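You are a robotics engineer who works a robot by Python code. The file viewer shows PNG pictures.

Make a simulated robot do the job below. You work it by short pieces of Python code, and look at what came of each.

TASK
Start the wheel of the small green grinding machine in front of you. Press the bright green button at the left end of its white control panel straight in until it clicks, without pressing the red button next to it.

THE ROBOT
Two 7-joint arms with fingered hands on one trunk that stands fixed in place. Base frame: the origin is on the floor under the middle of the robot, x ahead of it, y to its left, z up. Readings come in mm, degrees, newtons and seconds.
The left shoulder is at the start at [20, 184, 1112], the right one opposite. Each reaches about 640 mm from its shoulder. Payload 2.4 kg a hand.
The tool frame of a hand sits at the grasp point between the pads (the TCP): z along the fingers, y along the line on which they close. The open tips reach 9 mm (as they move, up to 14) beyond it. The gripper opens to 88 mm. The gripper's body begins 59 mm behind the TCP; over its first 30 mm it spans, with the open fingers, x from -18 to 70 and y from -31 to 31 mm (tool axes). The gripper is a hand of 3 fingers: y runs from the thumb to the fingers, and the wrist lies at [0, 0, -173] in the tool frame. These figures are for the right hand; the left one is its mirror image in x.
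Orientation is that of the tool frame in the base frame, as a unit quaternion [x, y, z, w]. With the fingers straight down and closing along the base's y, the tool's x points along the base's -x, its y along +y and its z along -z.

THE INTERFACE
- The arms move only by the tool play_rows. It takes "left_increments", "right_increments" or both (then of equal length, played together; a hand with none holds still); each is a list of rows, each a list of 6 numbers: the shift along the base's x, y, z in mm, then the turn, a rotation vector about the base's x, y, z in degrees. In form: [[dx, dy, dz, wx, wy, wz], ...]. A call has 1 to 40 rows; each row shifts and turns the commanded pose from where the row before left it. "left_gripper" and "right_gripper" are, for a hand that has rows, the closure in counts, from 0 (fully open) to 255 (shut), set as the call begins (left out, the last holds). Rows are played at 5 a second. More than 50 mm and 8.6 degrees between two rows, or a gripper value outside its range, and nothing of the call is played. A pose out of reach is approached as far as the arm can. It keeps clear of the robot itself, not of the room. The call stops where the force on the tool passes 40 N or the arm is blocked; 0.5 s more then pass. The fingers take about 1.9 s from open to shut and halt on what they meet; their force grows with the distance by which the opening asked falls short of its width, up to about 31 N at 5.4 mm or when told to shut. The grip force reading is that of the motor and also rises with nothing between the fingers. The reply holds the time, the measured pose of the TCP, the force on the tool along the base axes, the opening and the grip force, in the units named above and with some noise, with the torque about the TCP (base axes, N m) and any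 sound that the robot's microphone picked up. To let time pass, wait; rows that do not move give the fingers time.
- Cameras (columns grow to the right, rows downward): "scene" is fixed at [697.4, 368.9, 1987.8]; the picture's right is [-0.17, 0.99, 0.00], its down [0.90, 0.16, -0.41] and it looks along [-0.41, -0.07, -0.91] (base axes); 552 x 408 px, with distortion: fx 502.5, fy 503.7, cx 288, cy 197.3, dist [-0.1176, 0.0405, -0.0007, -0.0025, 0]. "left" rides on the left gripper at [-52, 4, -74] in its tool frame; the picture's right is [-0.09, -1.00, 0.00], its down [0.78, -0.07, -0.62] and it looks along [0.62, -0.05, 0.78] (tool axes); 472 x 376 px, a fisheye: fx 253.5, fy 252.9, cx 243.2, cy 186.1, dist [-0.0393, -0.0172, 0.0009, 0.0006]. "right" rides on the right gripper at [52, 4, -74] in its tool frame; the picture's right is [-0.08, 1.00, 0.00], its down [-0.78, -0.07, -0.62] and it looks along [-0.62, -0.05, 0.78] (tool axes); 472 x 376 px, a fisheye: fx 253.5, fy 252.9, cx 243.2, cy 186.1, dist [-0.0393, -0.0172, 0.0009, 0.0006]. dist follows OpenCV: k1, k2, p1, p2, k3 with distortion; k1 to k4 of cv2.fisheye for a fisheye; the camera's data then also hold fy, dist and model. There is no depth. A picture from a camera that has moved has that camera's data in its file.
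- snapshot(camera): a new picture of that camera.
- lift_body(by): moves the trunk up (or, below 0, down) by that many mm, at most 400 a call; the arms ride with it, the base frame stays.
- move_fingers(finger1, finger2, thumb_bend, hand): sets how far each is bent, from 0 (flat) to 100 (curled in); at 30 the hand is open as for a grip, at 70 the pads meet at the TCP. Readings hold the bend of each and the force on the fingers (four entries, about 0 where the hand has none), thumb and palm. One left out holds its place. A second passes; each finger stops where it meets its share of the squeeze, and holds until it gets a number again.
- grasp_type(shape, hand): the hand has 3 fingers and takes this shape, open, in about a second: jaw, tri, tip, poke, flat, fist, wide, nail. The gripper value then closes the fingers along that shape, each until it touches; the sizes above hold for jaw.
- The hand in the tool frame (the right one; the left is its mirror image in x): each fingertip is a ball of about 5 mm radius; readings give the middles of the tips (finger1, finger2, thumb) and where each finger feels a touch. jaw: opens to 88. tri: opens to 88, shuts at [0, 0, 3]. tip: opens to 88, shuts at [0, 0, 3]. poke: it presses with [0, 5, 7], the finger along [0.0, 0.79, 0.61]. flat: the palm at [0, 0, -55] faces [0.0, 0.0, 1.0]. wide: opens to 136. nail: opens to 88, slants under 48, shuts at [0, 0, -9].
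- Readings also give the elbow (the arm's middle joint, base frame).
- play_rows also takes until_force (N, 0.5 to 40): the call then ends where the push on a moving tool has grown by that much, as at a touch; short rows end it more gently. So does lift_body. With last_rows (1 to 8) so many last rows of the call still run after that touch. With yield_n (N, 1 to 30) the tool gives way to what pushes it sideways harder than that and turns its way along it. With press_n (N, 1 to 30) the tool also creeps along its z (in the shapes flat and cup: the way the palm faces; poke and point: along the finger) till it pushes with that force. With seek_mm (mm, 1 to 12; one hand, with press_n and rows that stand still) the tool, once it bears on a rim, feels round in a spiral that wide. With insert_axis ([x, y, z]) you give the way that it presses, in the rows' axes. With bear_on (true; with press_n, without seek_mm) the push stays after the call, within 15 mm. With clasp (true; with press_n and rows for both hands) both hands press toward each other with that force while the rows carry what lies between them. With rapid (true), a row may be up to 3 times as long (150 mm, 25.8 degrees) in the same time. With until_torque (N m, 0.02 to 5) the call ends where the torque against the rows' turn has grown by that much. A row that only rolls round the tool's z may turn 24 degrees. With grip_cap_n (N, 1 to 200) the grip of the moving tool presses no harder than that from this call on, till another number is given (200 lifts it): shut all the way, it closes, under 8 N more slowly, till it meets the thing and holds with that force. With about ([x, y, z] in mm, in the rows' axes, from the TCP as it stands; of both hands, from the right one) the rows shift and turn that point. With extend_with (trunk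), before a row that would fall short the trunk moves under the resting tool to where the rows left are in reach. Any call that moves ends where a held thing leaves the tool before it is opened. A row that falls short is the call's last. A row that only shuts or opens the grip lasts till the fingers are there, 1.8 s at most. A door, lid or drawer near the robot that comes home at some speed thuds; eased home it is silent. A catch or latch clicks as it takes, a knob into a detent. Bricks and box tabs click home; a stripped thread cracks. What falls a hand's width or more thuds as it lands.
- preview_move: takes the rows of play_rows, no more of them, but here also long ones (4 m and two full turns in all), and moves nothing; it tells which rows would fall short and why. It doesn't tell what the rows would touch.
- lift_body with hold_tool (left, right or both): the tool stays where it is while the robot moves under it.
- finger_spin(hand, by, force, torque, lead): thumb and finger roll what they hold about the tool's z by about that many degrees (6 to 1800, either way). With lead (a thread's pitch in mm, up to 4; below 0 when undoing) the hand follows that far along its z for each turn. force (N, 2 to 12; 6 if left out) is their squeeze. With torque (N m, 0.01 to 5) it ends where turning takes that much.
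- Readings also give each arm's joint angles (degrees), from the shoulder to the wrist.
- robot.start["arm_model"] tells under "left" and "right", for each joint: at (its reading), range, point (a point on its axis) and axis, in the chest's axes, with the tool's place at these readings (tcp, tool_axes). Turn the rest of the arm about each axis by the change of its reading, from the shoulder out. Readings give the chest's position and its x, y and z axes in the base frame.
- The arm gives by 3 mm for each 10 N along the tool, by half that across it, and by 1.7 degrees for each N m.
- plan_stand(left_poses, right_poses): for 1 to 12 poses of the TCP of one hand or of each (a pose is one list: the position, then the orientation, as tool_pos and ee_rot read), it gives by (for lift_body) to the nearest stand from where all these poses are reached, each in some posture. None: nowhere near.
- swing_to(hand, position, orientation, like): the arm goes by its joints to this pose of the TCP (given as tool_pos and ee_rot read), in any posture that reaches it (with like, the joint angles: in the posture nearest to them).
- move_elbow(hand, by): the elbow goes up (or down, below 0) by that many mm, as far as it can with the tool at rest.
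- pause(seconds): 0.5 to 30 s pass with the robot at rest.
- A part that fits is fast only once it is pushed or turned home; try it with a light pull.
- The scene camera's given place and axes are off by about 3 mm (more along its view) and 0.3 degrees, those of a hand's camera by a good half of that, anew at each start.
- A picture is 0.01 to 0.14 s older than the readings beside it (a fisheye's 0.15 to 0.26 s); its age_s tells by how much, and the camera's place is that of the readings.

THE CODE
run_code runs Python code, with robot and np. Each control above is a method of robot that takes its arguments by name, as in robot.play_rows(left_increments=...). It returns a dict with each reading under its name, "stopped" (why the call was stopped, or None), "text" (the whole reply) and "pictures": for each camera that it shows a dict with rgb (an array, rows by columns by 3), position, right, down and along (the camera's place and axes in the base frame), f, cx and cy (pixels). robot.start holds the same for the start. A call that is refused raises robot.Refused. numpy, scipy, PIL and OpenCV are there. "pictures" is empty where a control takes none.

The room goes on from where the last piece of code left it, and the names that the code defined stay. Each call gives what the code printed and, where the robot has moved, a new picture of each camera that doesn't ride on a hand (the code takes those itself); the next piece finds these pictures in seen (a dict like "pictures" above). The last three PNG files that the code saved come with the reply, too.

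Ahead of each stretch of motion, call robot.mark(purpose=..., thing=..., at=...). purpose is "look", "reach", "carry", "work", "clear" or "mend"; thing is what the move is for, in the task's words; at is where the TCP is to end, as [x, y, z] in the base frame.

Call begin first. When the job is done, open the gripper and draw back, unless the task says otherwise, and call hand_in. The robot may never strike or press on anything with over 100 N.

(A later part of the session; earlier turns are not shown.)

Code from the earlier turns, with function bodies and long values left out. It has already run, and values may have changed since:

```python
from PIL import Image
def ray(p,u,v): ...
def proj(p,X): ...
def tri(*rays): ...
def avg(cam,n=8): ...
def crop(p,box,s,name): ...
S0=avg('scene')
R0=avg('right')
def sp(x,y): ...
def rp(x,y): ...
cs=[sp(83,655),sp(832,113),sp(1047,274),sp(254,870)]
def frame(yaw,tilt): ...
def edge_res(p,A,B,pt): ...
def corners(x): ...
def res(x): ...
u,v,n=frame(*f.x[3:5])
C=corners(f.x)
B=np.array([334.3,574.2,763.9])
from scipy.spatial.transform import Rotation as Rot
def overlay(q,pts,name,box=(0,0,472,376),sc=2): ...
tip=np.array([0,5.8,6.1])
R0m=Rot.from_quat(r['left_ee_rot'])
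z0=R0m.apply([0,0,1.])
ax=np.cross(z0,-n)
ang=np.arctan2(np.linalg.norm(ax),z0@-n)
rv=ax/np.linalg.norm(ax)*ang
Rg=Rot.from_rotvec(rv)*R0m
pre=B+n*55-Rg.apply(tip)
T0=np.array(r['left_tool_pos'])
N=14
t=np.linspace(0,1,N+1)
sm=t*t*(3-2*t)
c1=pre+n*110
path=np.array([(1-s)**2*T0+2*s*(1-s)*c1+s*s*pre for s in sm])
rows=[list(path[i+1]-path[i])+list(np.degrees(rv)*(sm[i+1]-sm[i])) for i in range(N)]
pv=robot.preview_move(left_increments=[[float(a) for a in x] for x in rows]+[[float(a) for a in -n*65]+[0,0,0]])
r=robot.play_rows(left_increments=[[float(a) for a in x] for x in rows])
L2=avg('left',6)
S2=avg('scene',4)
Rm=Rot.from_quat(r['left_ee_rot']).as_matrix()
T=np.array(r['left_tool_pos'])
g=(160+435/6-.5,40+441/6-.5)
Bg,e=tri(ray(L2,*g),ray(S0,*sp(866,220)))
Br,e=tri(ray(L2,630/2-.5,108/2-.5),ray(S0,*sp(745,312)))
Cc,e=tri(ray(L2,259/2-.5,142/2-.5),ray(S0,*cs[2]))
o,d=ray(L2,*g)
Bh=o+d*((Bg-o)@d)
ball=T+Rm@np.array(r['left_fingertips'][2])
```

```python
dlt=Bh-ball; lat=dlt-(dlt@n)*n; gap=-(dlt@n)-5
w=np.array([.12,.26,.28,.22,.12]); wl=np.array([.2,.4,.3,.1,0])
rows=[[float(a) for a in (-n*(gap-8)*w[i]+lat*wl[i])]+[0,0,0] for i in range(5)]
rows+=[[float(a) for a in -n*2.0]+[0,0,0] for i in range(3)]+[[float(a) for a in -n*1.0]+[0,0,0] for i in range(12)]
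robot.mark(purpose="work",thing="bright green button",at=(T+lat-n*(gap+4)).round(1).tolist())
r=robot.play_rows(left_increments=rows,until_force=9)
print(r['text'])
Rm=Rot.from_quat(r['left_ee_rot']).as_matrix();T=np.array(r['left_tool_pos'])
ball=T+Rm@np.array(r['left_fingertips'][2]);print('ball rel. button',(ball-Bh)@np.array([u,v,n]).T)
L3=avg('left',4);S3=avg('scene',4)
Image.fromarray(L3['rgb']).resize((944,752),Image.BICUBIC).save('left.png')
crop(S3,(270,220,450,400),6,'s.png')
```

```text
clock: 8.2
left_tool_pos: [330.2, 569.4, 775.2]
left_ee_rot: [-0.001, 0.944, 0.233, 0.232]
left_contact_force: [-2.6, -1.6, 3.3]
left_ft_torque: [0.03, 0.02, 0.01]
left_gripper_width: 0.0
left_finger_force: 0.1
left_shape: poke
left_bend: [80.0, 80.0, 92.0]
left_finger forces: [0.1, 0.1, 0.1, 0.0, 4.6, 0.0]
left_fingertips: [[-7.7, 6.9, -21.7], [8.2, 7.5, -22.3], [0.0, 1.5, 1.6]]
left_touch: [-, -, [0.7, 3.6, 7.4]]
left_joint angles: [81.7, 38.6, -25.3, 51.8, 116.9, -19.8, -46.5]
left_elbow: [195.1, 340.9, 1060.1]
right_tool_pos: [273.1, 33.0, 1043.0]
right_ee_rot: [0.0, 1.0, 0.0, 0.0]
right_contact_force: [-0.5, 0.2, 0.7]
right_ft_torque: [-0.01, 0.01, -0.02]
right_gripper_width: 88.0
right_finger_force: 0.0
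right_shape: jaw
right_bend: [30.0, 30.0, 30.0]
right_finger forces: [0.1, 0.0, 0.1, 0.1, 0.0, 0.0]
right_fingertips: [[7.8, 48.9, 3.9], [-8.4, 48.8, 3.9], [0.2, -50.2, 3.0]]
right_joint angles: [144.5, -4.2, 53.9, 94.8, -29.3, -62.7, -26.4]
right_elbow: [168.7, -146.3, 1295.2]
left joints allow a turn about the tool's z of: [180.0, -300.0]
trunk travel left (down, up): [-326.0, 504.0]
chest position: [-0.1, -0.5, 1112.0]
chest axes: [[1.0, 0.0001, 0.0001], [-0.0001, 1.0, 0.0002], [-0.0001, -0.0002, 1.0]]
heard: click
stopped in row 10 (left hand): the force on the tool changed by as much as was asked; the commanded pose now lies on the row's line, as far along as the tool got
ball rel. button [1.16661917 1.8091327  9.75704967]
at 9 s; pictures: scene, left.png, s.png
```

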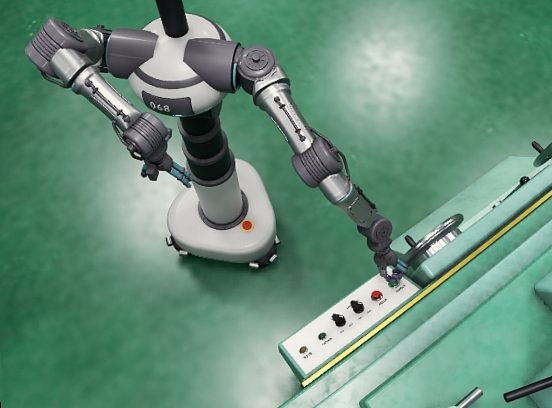

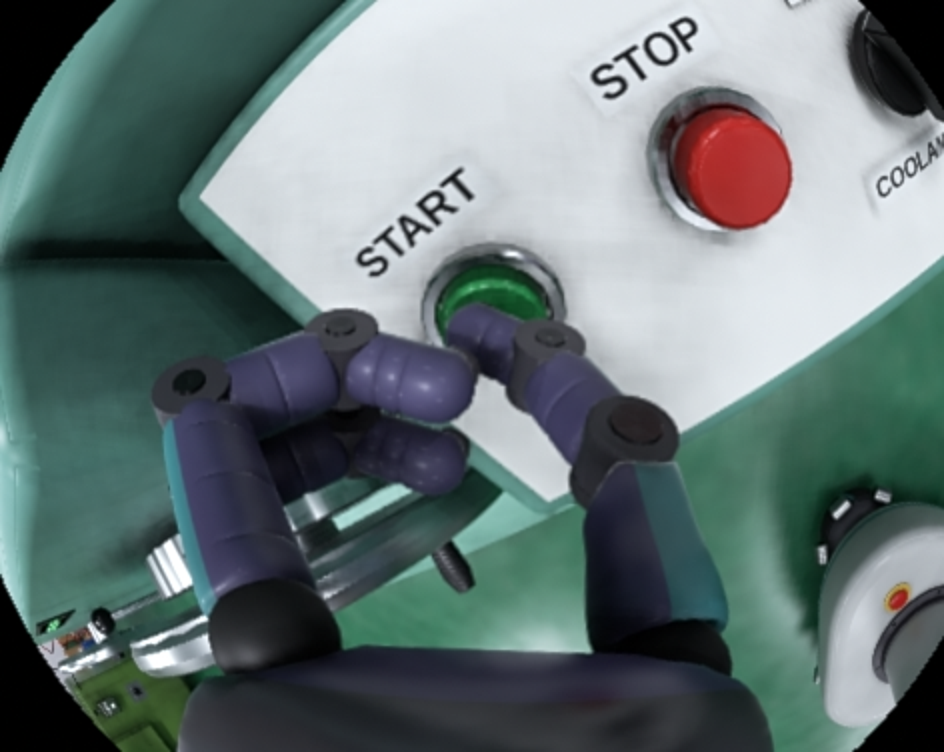

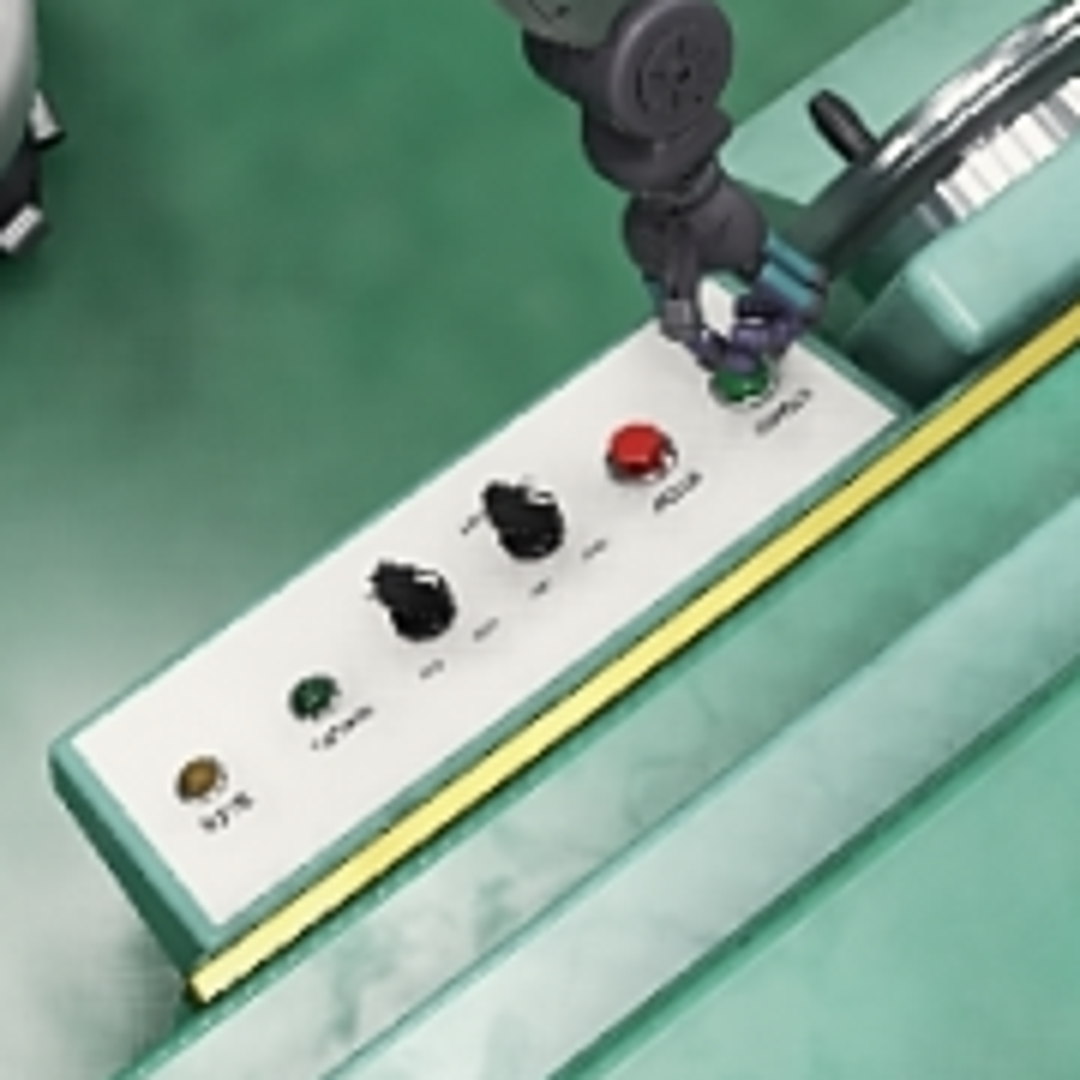

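```python
crop(L3,(190,20,420,220),5,'l3.png')
crop(L2,(190,10,360,150),6,'l2.png')
M=np.array([u,v,n]).T
for nm,a,b,c in [('red',(630,108),(736,172),sp(745,312)),('corner',(259,142),(200,198),cs[2])]:
    r2=ray(L2,a[0]/2-.5,a[1]/2-.5);r3=ray(L3,b[0]/2-.5,b[1]/2-.5)
    X,e=tri(r2,r3);print(nm,((X-C[0])@M).round(1),e)
    X,e=tri(r2,r3,ray(S0,*c));print(nm,((X-C[0])@M).round(1),e)
print('touch',((T+Rm@np.array([.7,3.6,7.4])-C[0])@M).round(1))
```

```text
red [256.7  65.1  16.9] [1.4, 1.4]
red [255.5  62.7   9.7] [1.4, 2.0, 1.0]
corner [335.6 123.8  13.1] [0.3, 0.3]
corner [341.8 126.1   1.5] [0.6, 1.6, 1.0]
touch [315.2  66.7  14.4]
at 9 s; pictures: l3.png, l2.png
```

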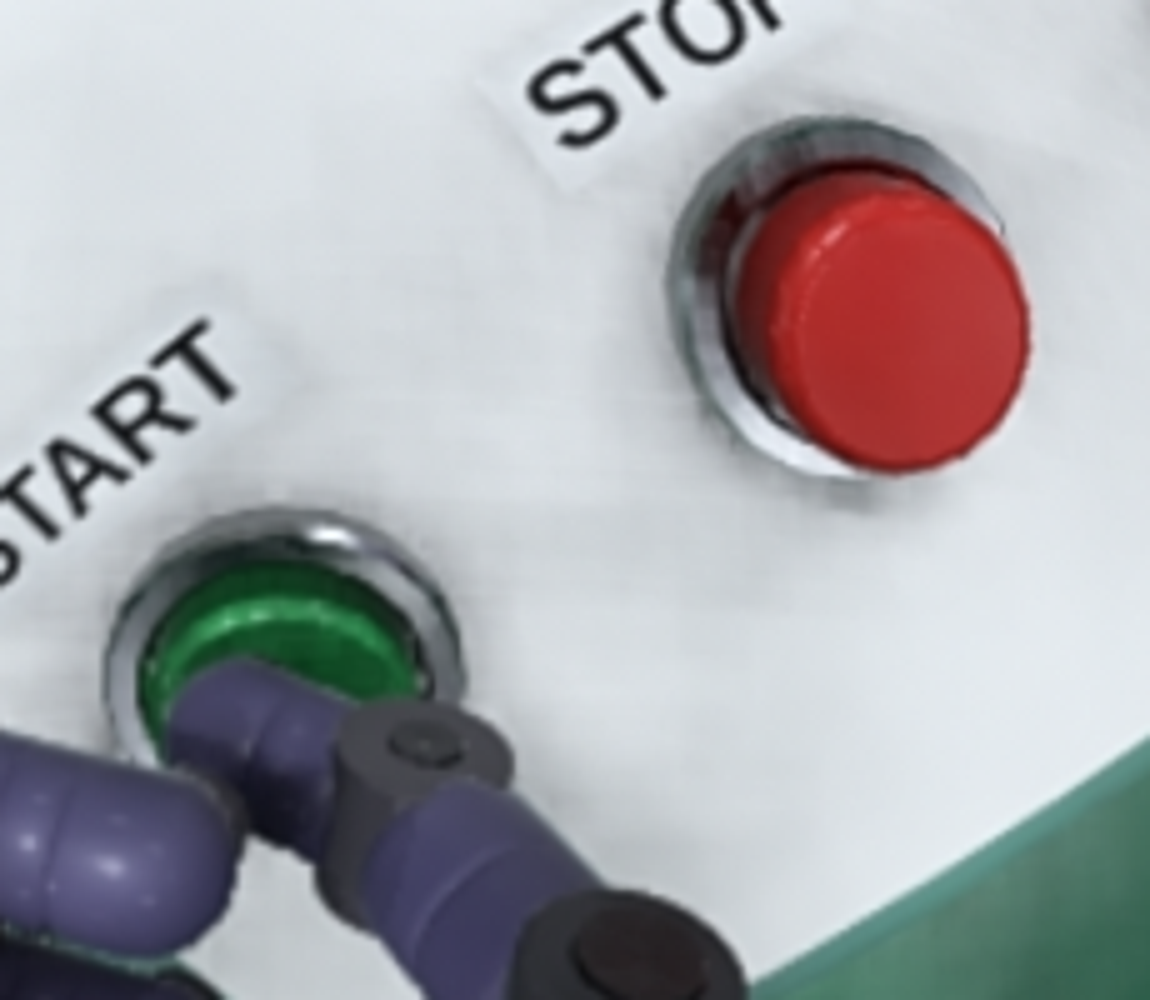

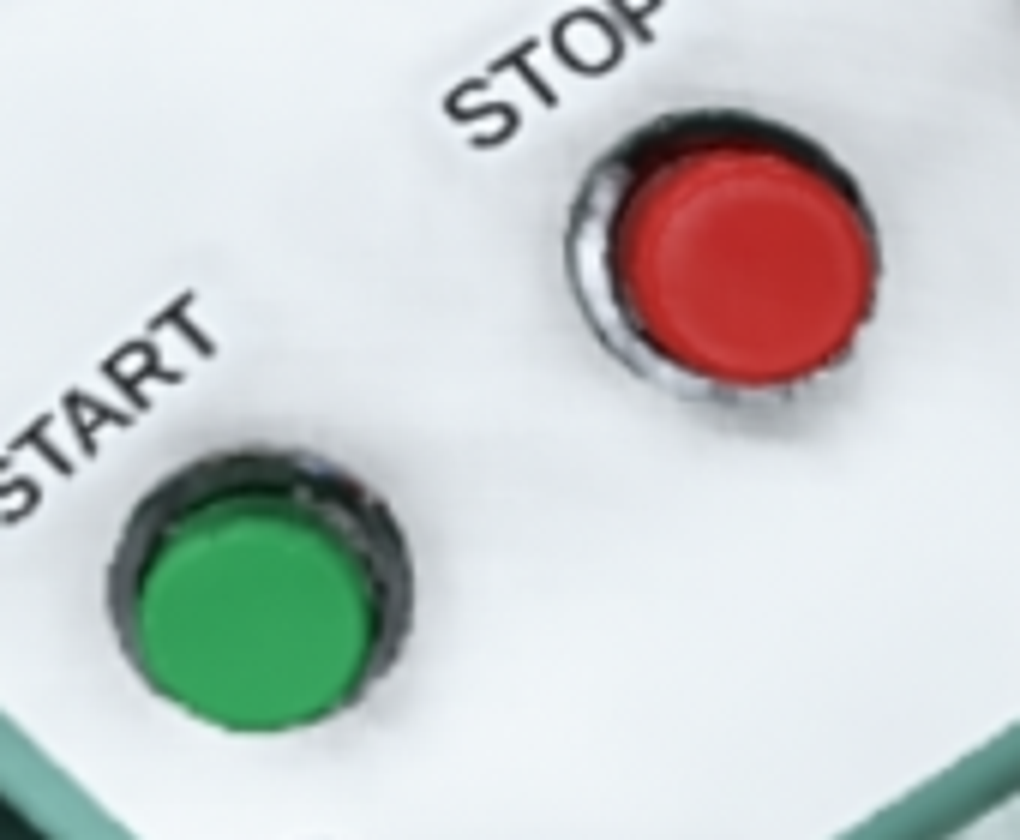

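```python
R3=avg('right',10);S3=avg('scene',10)
a=Image.new('RGB',(1200,1200))
for i,p_ in enumerate([R0,R3]): a.paste(Image.fromarray(p_['rgb']).crop((400,140,460,200)).resize((600,600),Image.BICUBIC),(600*i,0))
for i,p_ in enumerate([S0,S3]): a.paste(Image.fromarray(p_['rgb']).crop((290,315,340,365)).resize((600,600),Image.BICUBIC).rotate(180),(600*i,600))
a.save('cmp.png')
Image.fromarray(R3['rgb']).resize((944,752),Image.BICUBIC).save('right.png')
dd=np.abs(S3['rgb'].astype(int)-S0['rgb']).max(2);Image.fromarray(np.clip(dd*6,0,255).astype(np.uint8)).resize((1104,816)).save('d.png')
```

```text
at 12 s; pictures: cmp.png, right.png, d.png
```

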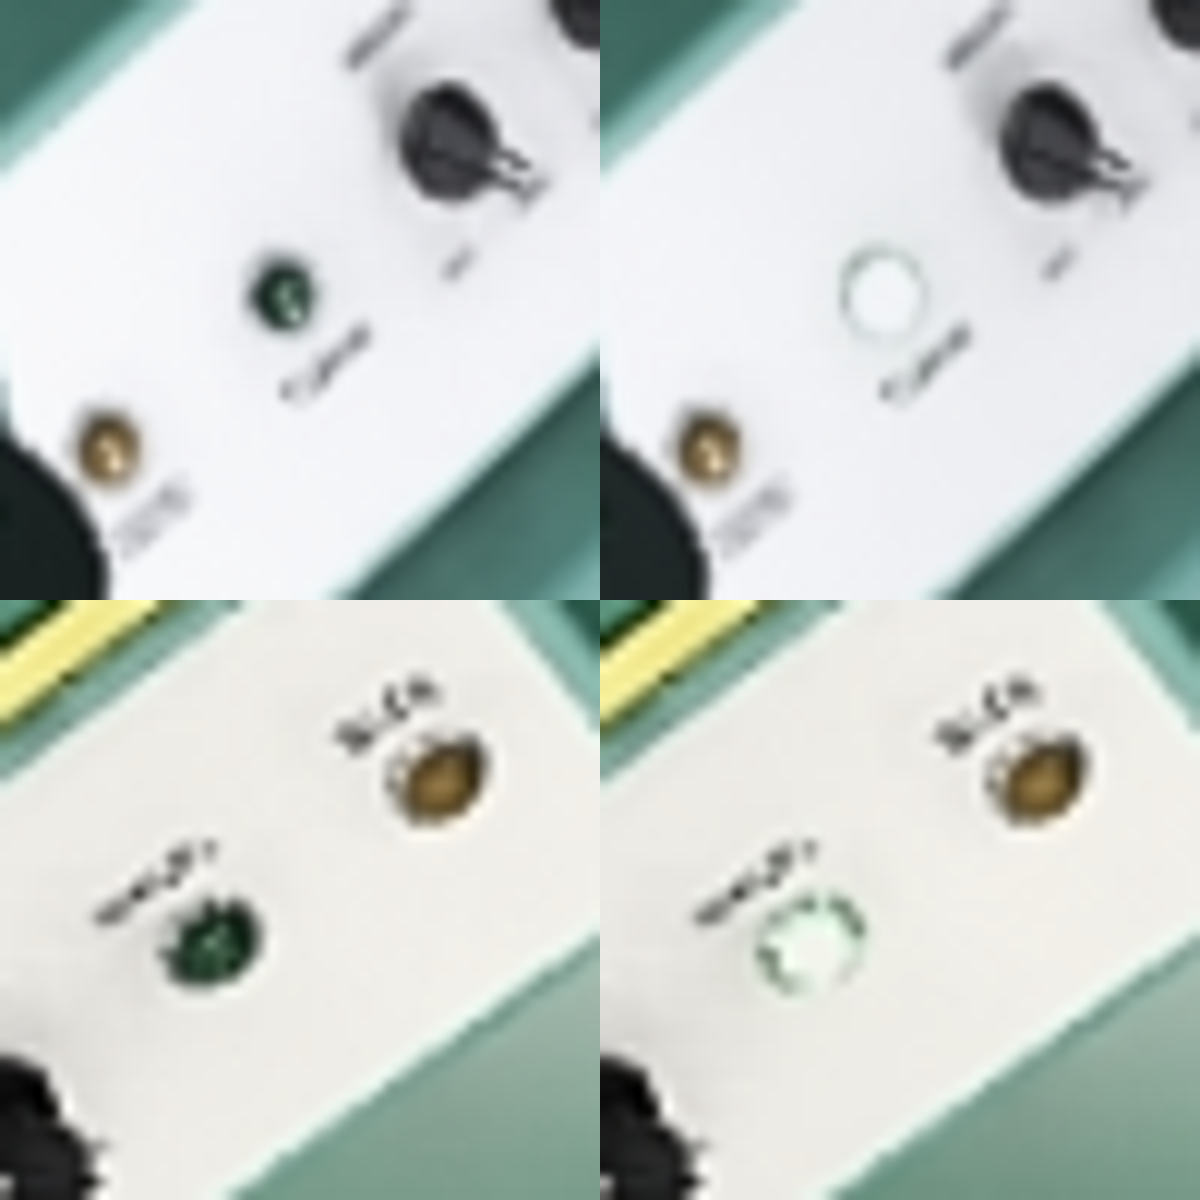

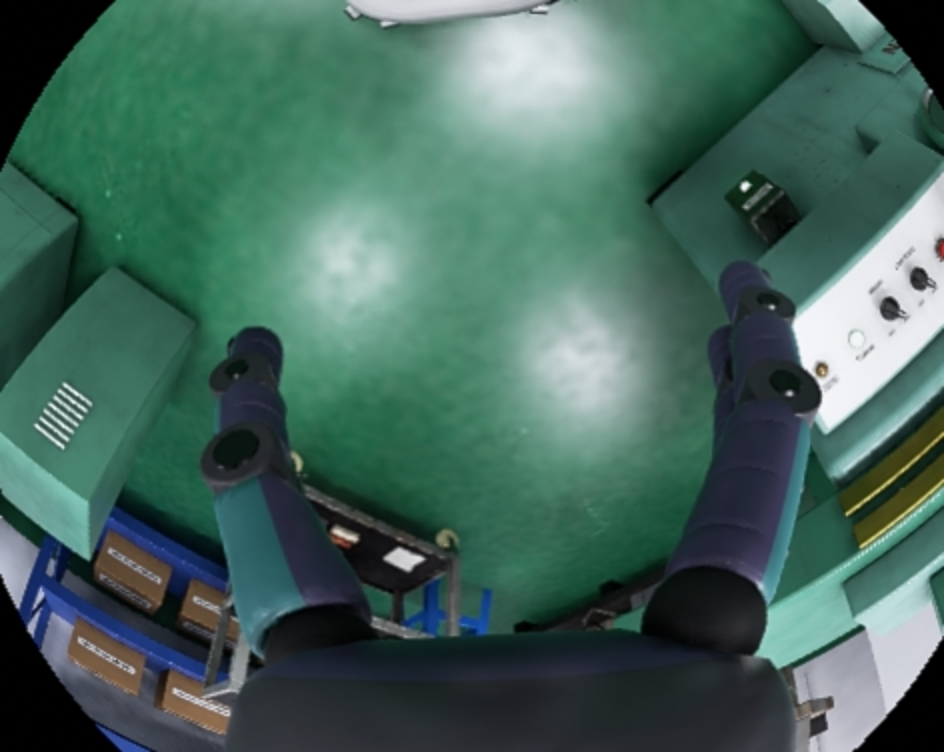

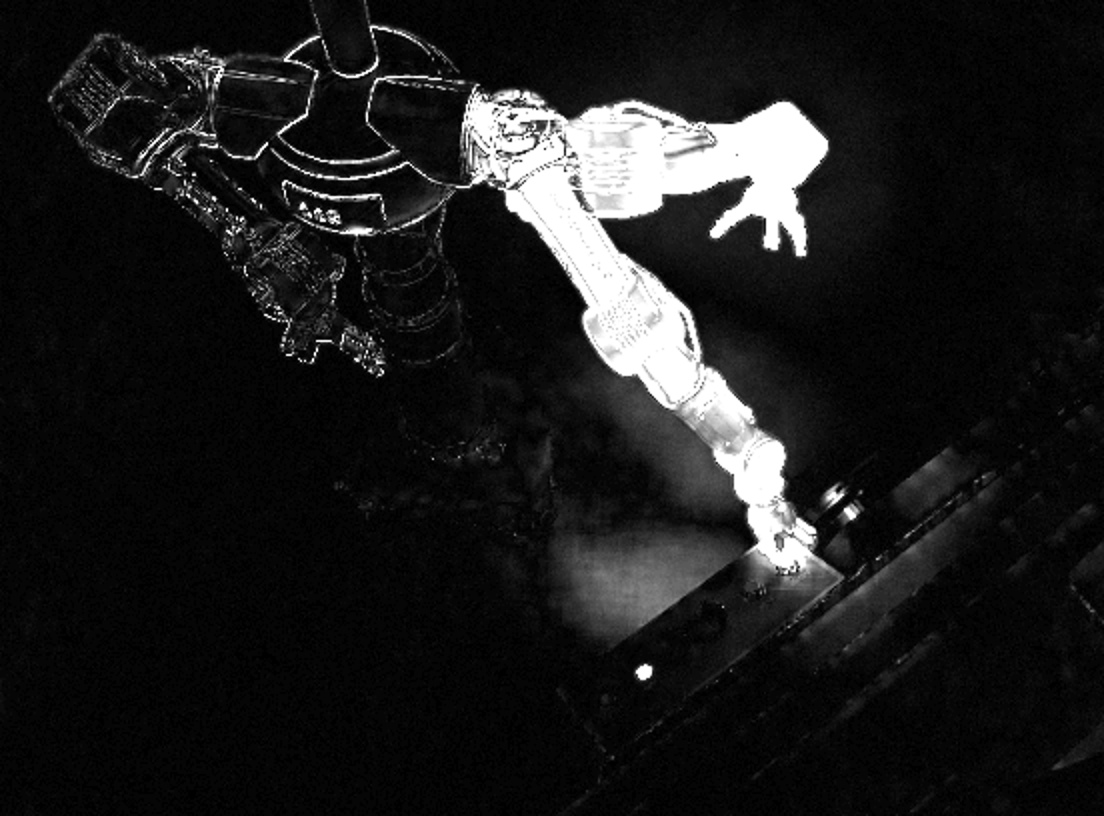

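```python
N=8;t=np.linspace(0,1,N+1);sm=t*t*(3-2*t)
rows=[[float(a) for a in n*150*(sm[i+1]-sm[i])]+[0,0,0] for i in range(N)]
robot.mark(purpose="clear",thing="bright green button",at=(T+n*150).round(1).tolist())
r=robot.play_rows(left_increments=rows)
print(r['text'])
if r['stopped'] is None:
    r=robot.grasp_type(shape="jaw",hand="left");print(r['text'])
L4=avg('left',4);S4=avg('scene',4)
Image.fromarray(L4['rgb']).resize((944,752),Image.BICUBIC).save('left.png')
crop(S4,(270,200,470,400),5,'s.png')
```

```text
clock: 13.7
left_tool_pos: [262.7, 503.7, 893.7]
left_ee_rot: [-0.001, 0.944, 0.233, 0.232]
left_contact_force: [0.4, 0.1, -0.2]
left_ft_torque: [0.04, -0.02, -0.02]
left_gripper_width: 0.0
left_finger_force: 0.0
left_shape: poke
left_bend: [80.0, 80.0, 34.0]
left_finger forces: [0.0, 0.1, 0.0, 0.0, 0.0, 0.0]
left_fingertips: [[-7.7, 6.9, -21.7], [8.2, 7.5, -22.3], [-0.7, 0.3, 2.7]]
left_joint angles: [116.7, 20.0, -51.7, 110.1, 136.3, -41.2, -72.5]
left_elbow: [219.1, 285.2, 1199.9]
right_tool_pos: [273.3, 33.1, 1043.0]
right_ee_rot: [0.0, 1.0, 0.0, 0.0]
right_contact_force: [-0.8, 0.9, 0.1]
right_ft_torque: [0.02, 0.01, 0.01]
right_gripper_width: 88.0
right_finger_force: 0.0
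right_shape: jaw
right_bend: [30.0, 30.0, 30.0]
right_finger forces: [0.0, 0.0, 0.0, 0.0, 0.1, 0.0]
right_fingertips: [[7.8, 48.9, 3.9], [-8.4, 48.8, 3.9], [0.2, -50.2, 3.0]]
right_joint angles: [144.5, -4.2, 53.9, 94.8, -29.3, -62.7, -26.4]
right_elbow: [168.3, -146.5, 1297.0]
left joints allow a turn about the tool's z of: [170.0, -300.0]
trunk travel left (down, up): [-326.0, 504.0]
chest position: [0.2, -0.3, 1112.0]
chest axes: [[1.0, 0.0, -0.0002], [0.0, 1.0, -0.0001], [0.0002, 0.0001, 1.0]]
clock: 14.6
left_tool_pos: [262.9, 503.7, 893.3]
left_ee_rot: [-0.001, 0.944, 0.233, 0.232]
left_contact_force: [0.7, 0.1, 0.7]
left_ft_torque: [-0.03, 0.02, -0.02]
left_gripper_width: 87.4
left_finger_force: 0.1
left_shape: jaw
left_bend: [32.0, 32.0, 31.0]
left_finger forces: [0.1, 0.1, 0.0, 0.0, 0.1, 0.0]
left_fingertips: [[-7.5, 46.7, 3.5], [7.9, 46.8, 4.0], [-0.7, -48.2, 2.6]]
left_joint angles: [116.6, 20.0, -51.6, 110.0, 136.2, -41.1, -72.4]
left_elbow: [219.1, 285.2, 1199.9]
right_tool_pos: [273.4, 33.1, 1043.0]
right_ee_rot: [0.0, 1.0, 0.0, 0.0]
right_contact_force: [0.5, 0.4, -0.6]
right_ft_torque: [0.0, 0.02, 0.02]
right_gripper_width: 88.0
right_finger_force: 0.0
right_shape: jaw
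right_bend: [30.0, 30.0, 30.0]
right_finger forces: [0.0, 0.1, 0.0, 0.0, 0.0, 0.0]
right_fingertips: [[7.8, 48.9, 3.9], [-8.4, 48.8, 3.9], [0.2, -50.2, 3.0]]
right_joint angles: [144.5, -4.2, 53.9, 94.8, -29.3, -62.7, -26.4]
right_elbow: [170.6, -145.5, 1296.1]
trunk travel left (down, up): [-326.0, 504.0]
chest position: [0.3, -0.2, 1112.0]
chest axes: [[1.0, 0.0, -0.0002], [0.0, 1.0, -0.0001], [0.0002, 0.0001, 1.0]]
at 15 s; pictures: scene, left.png, s.png
```

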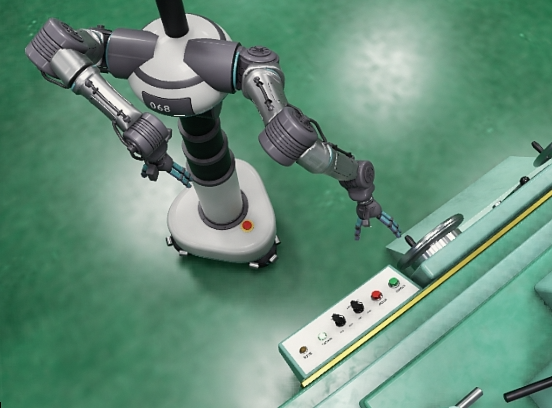

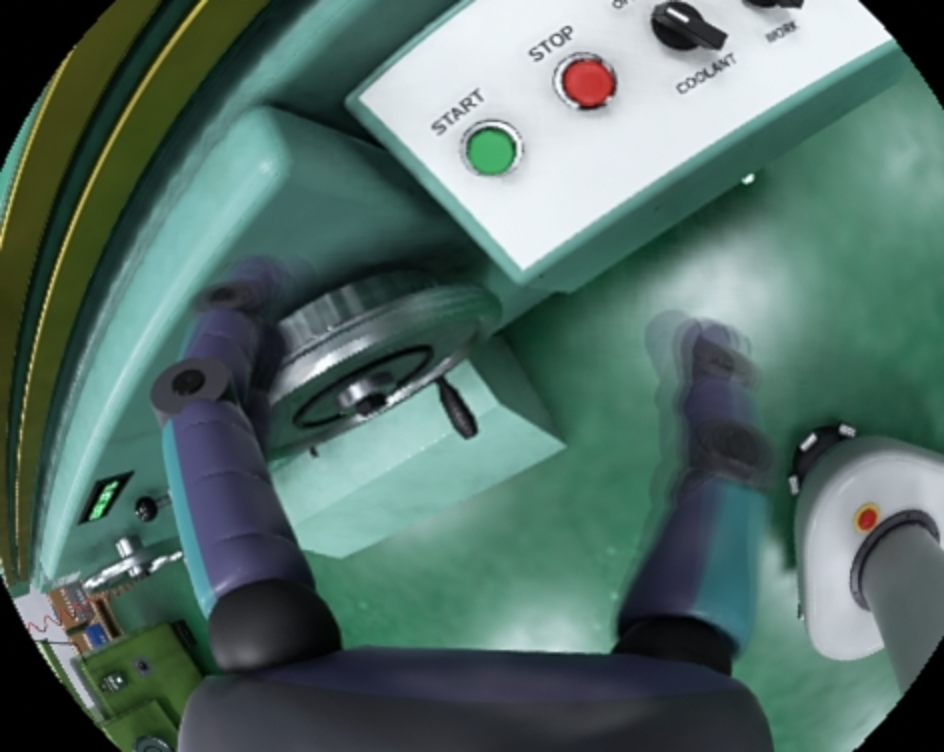

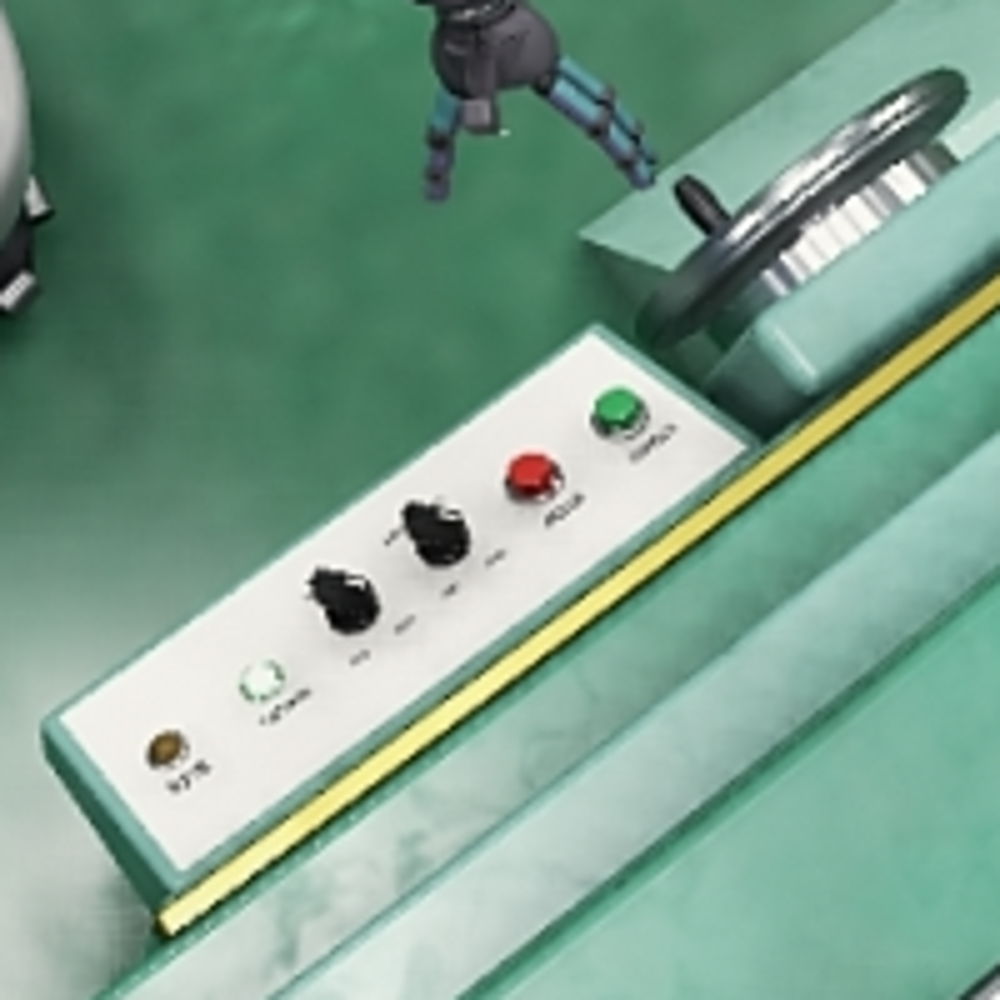

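Request:
hand_in()

```text
Handed in.
```

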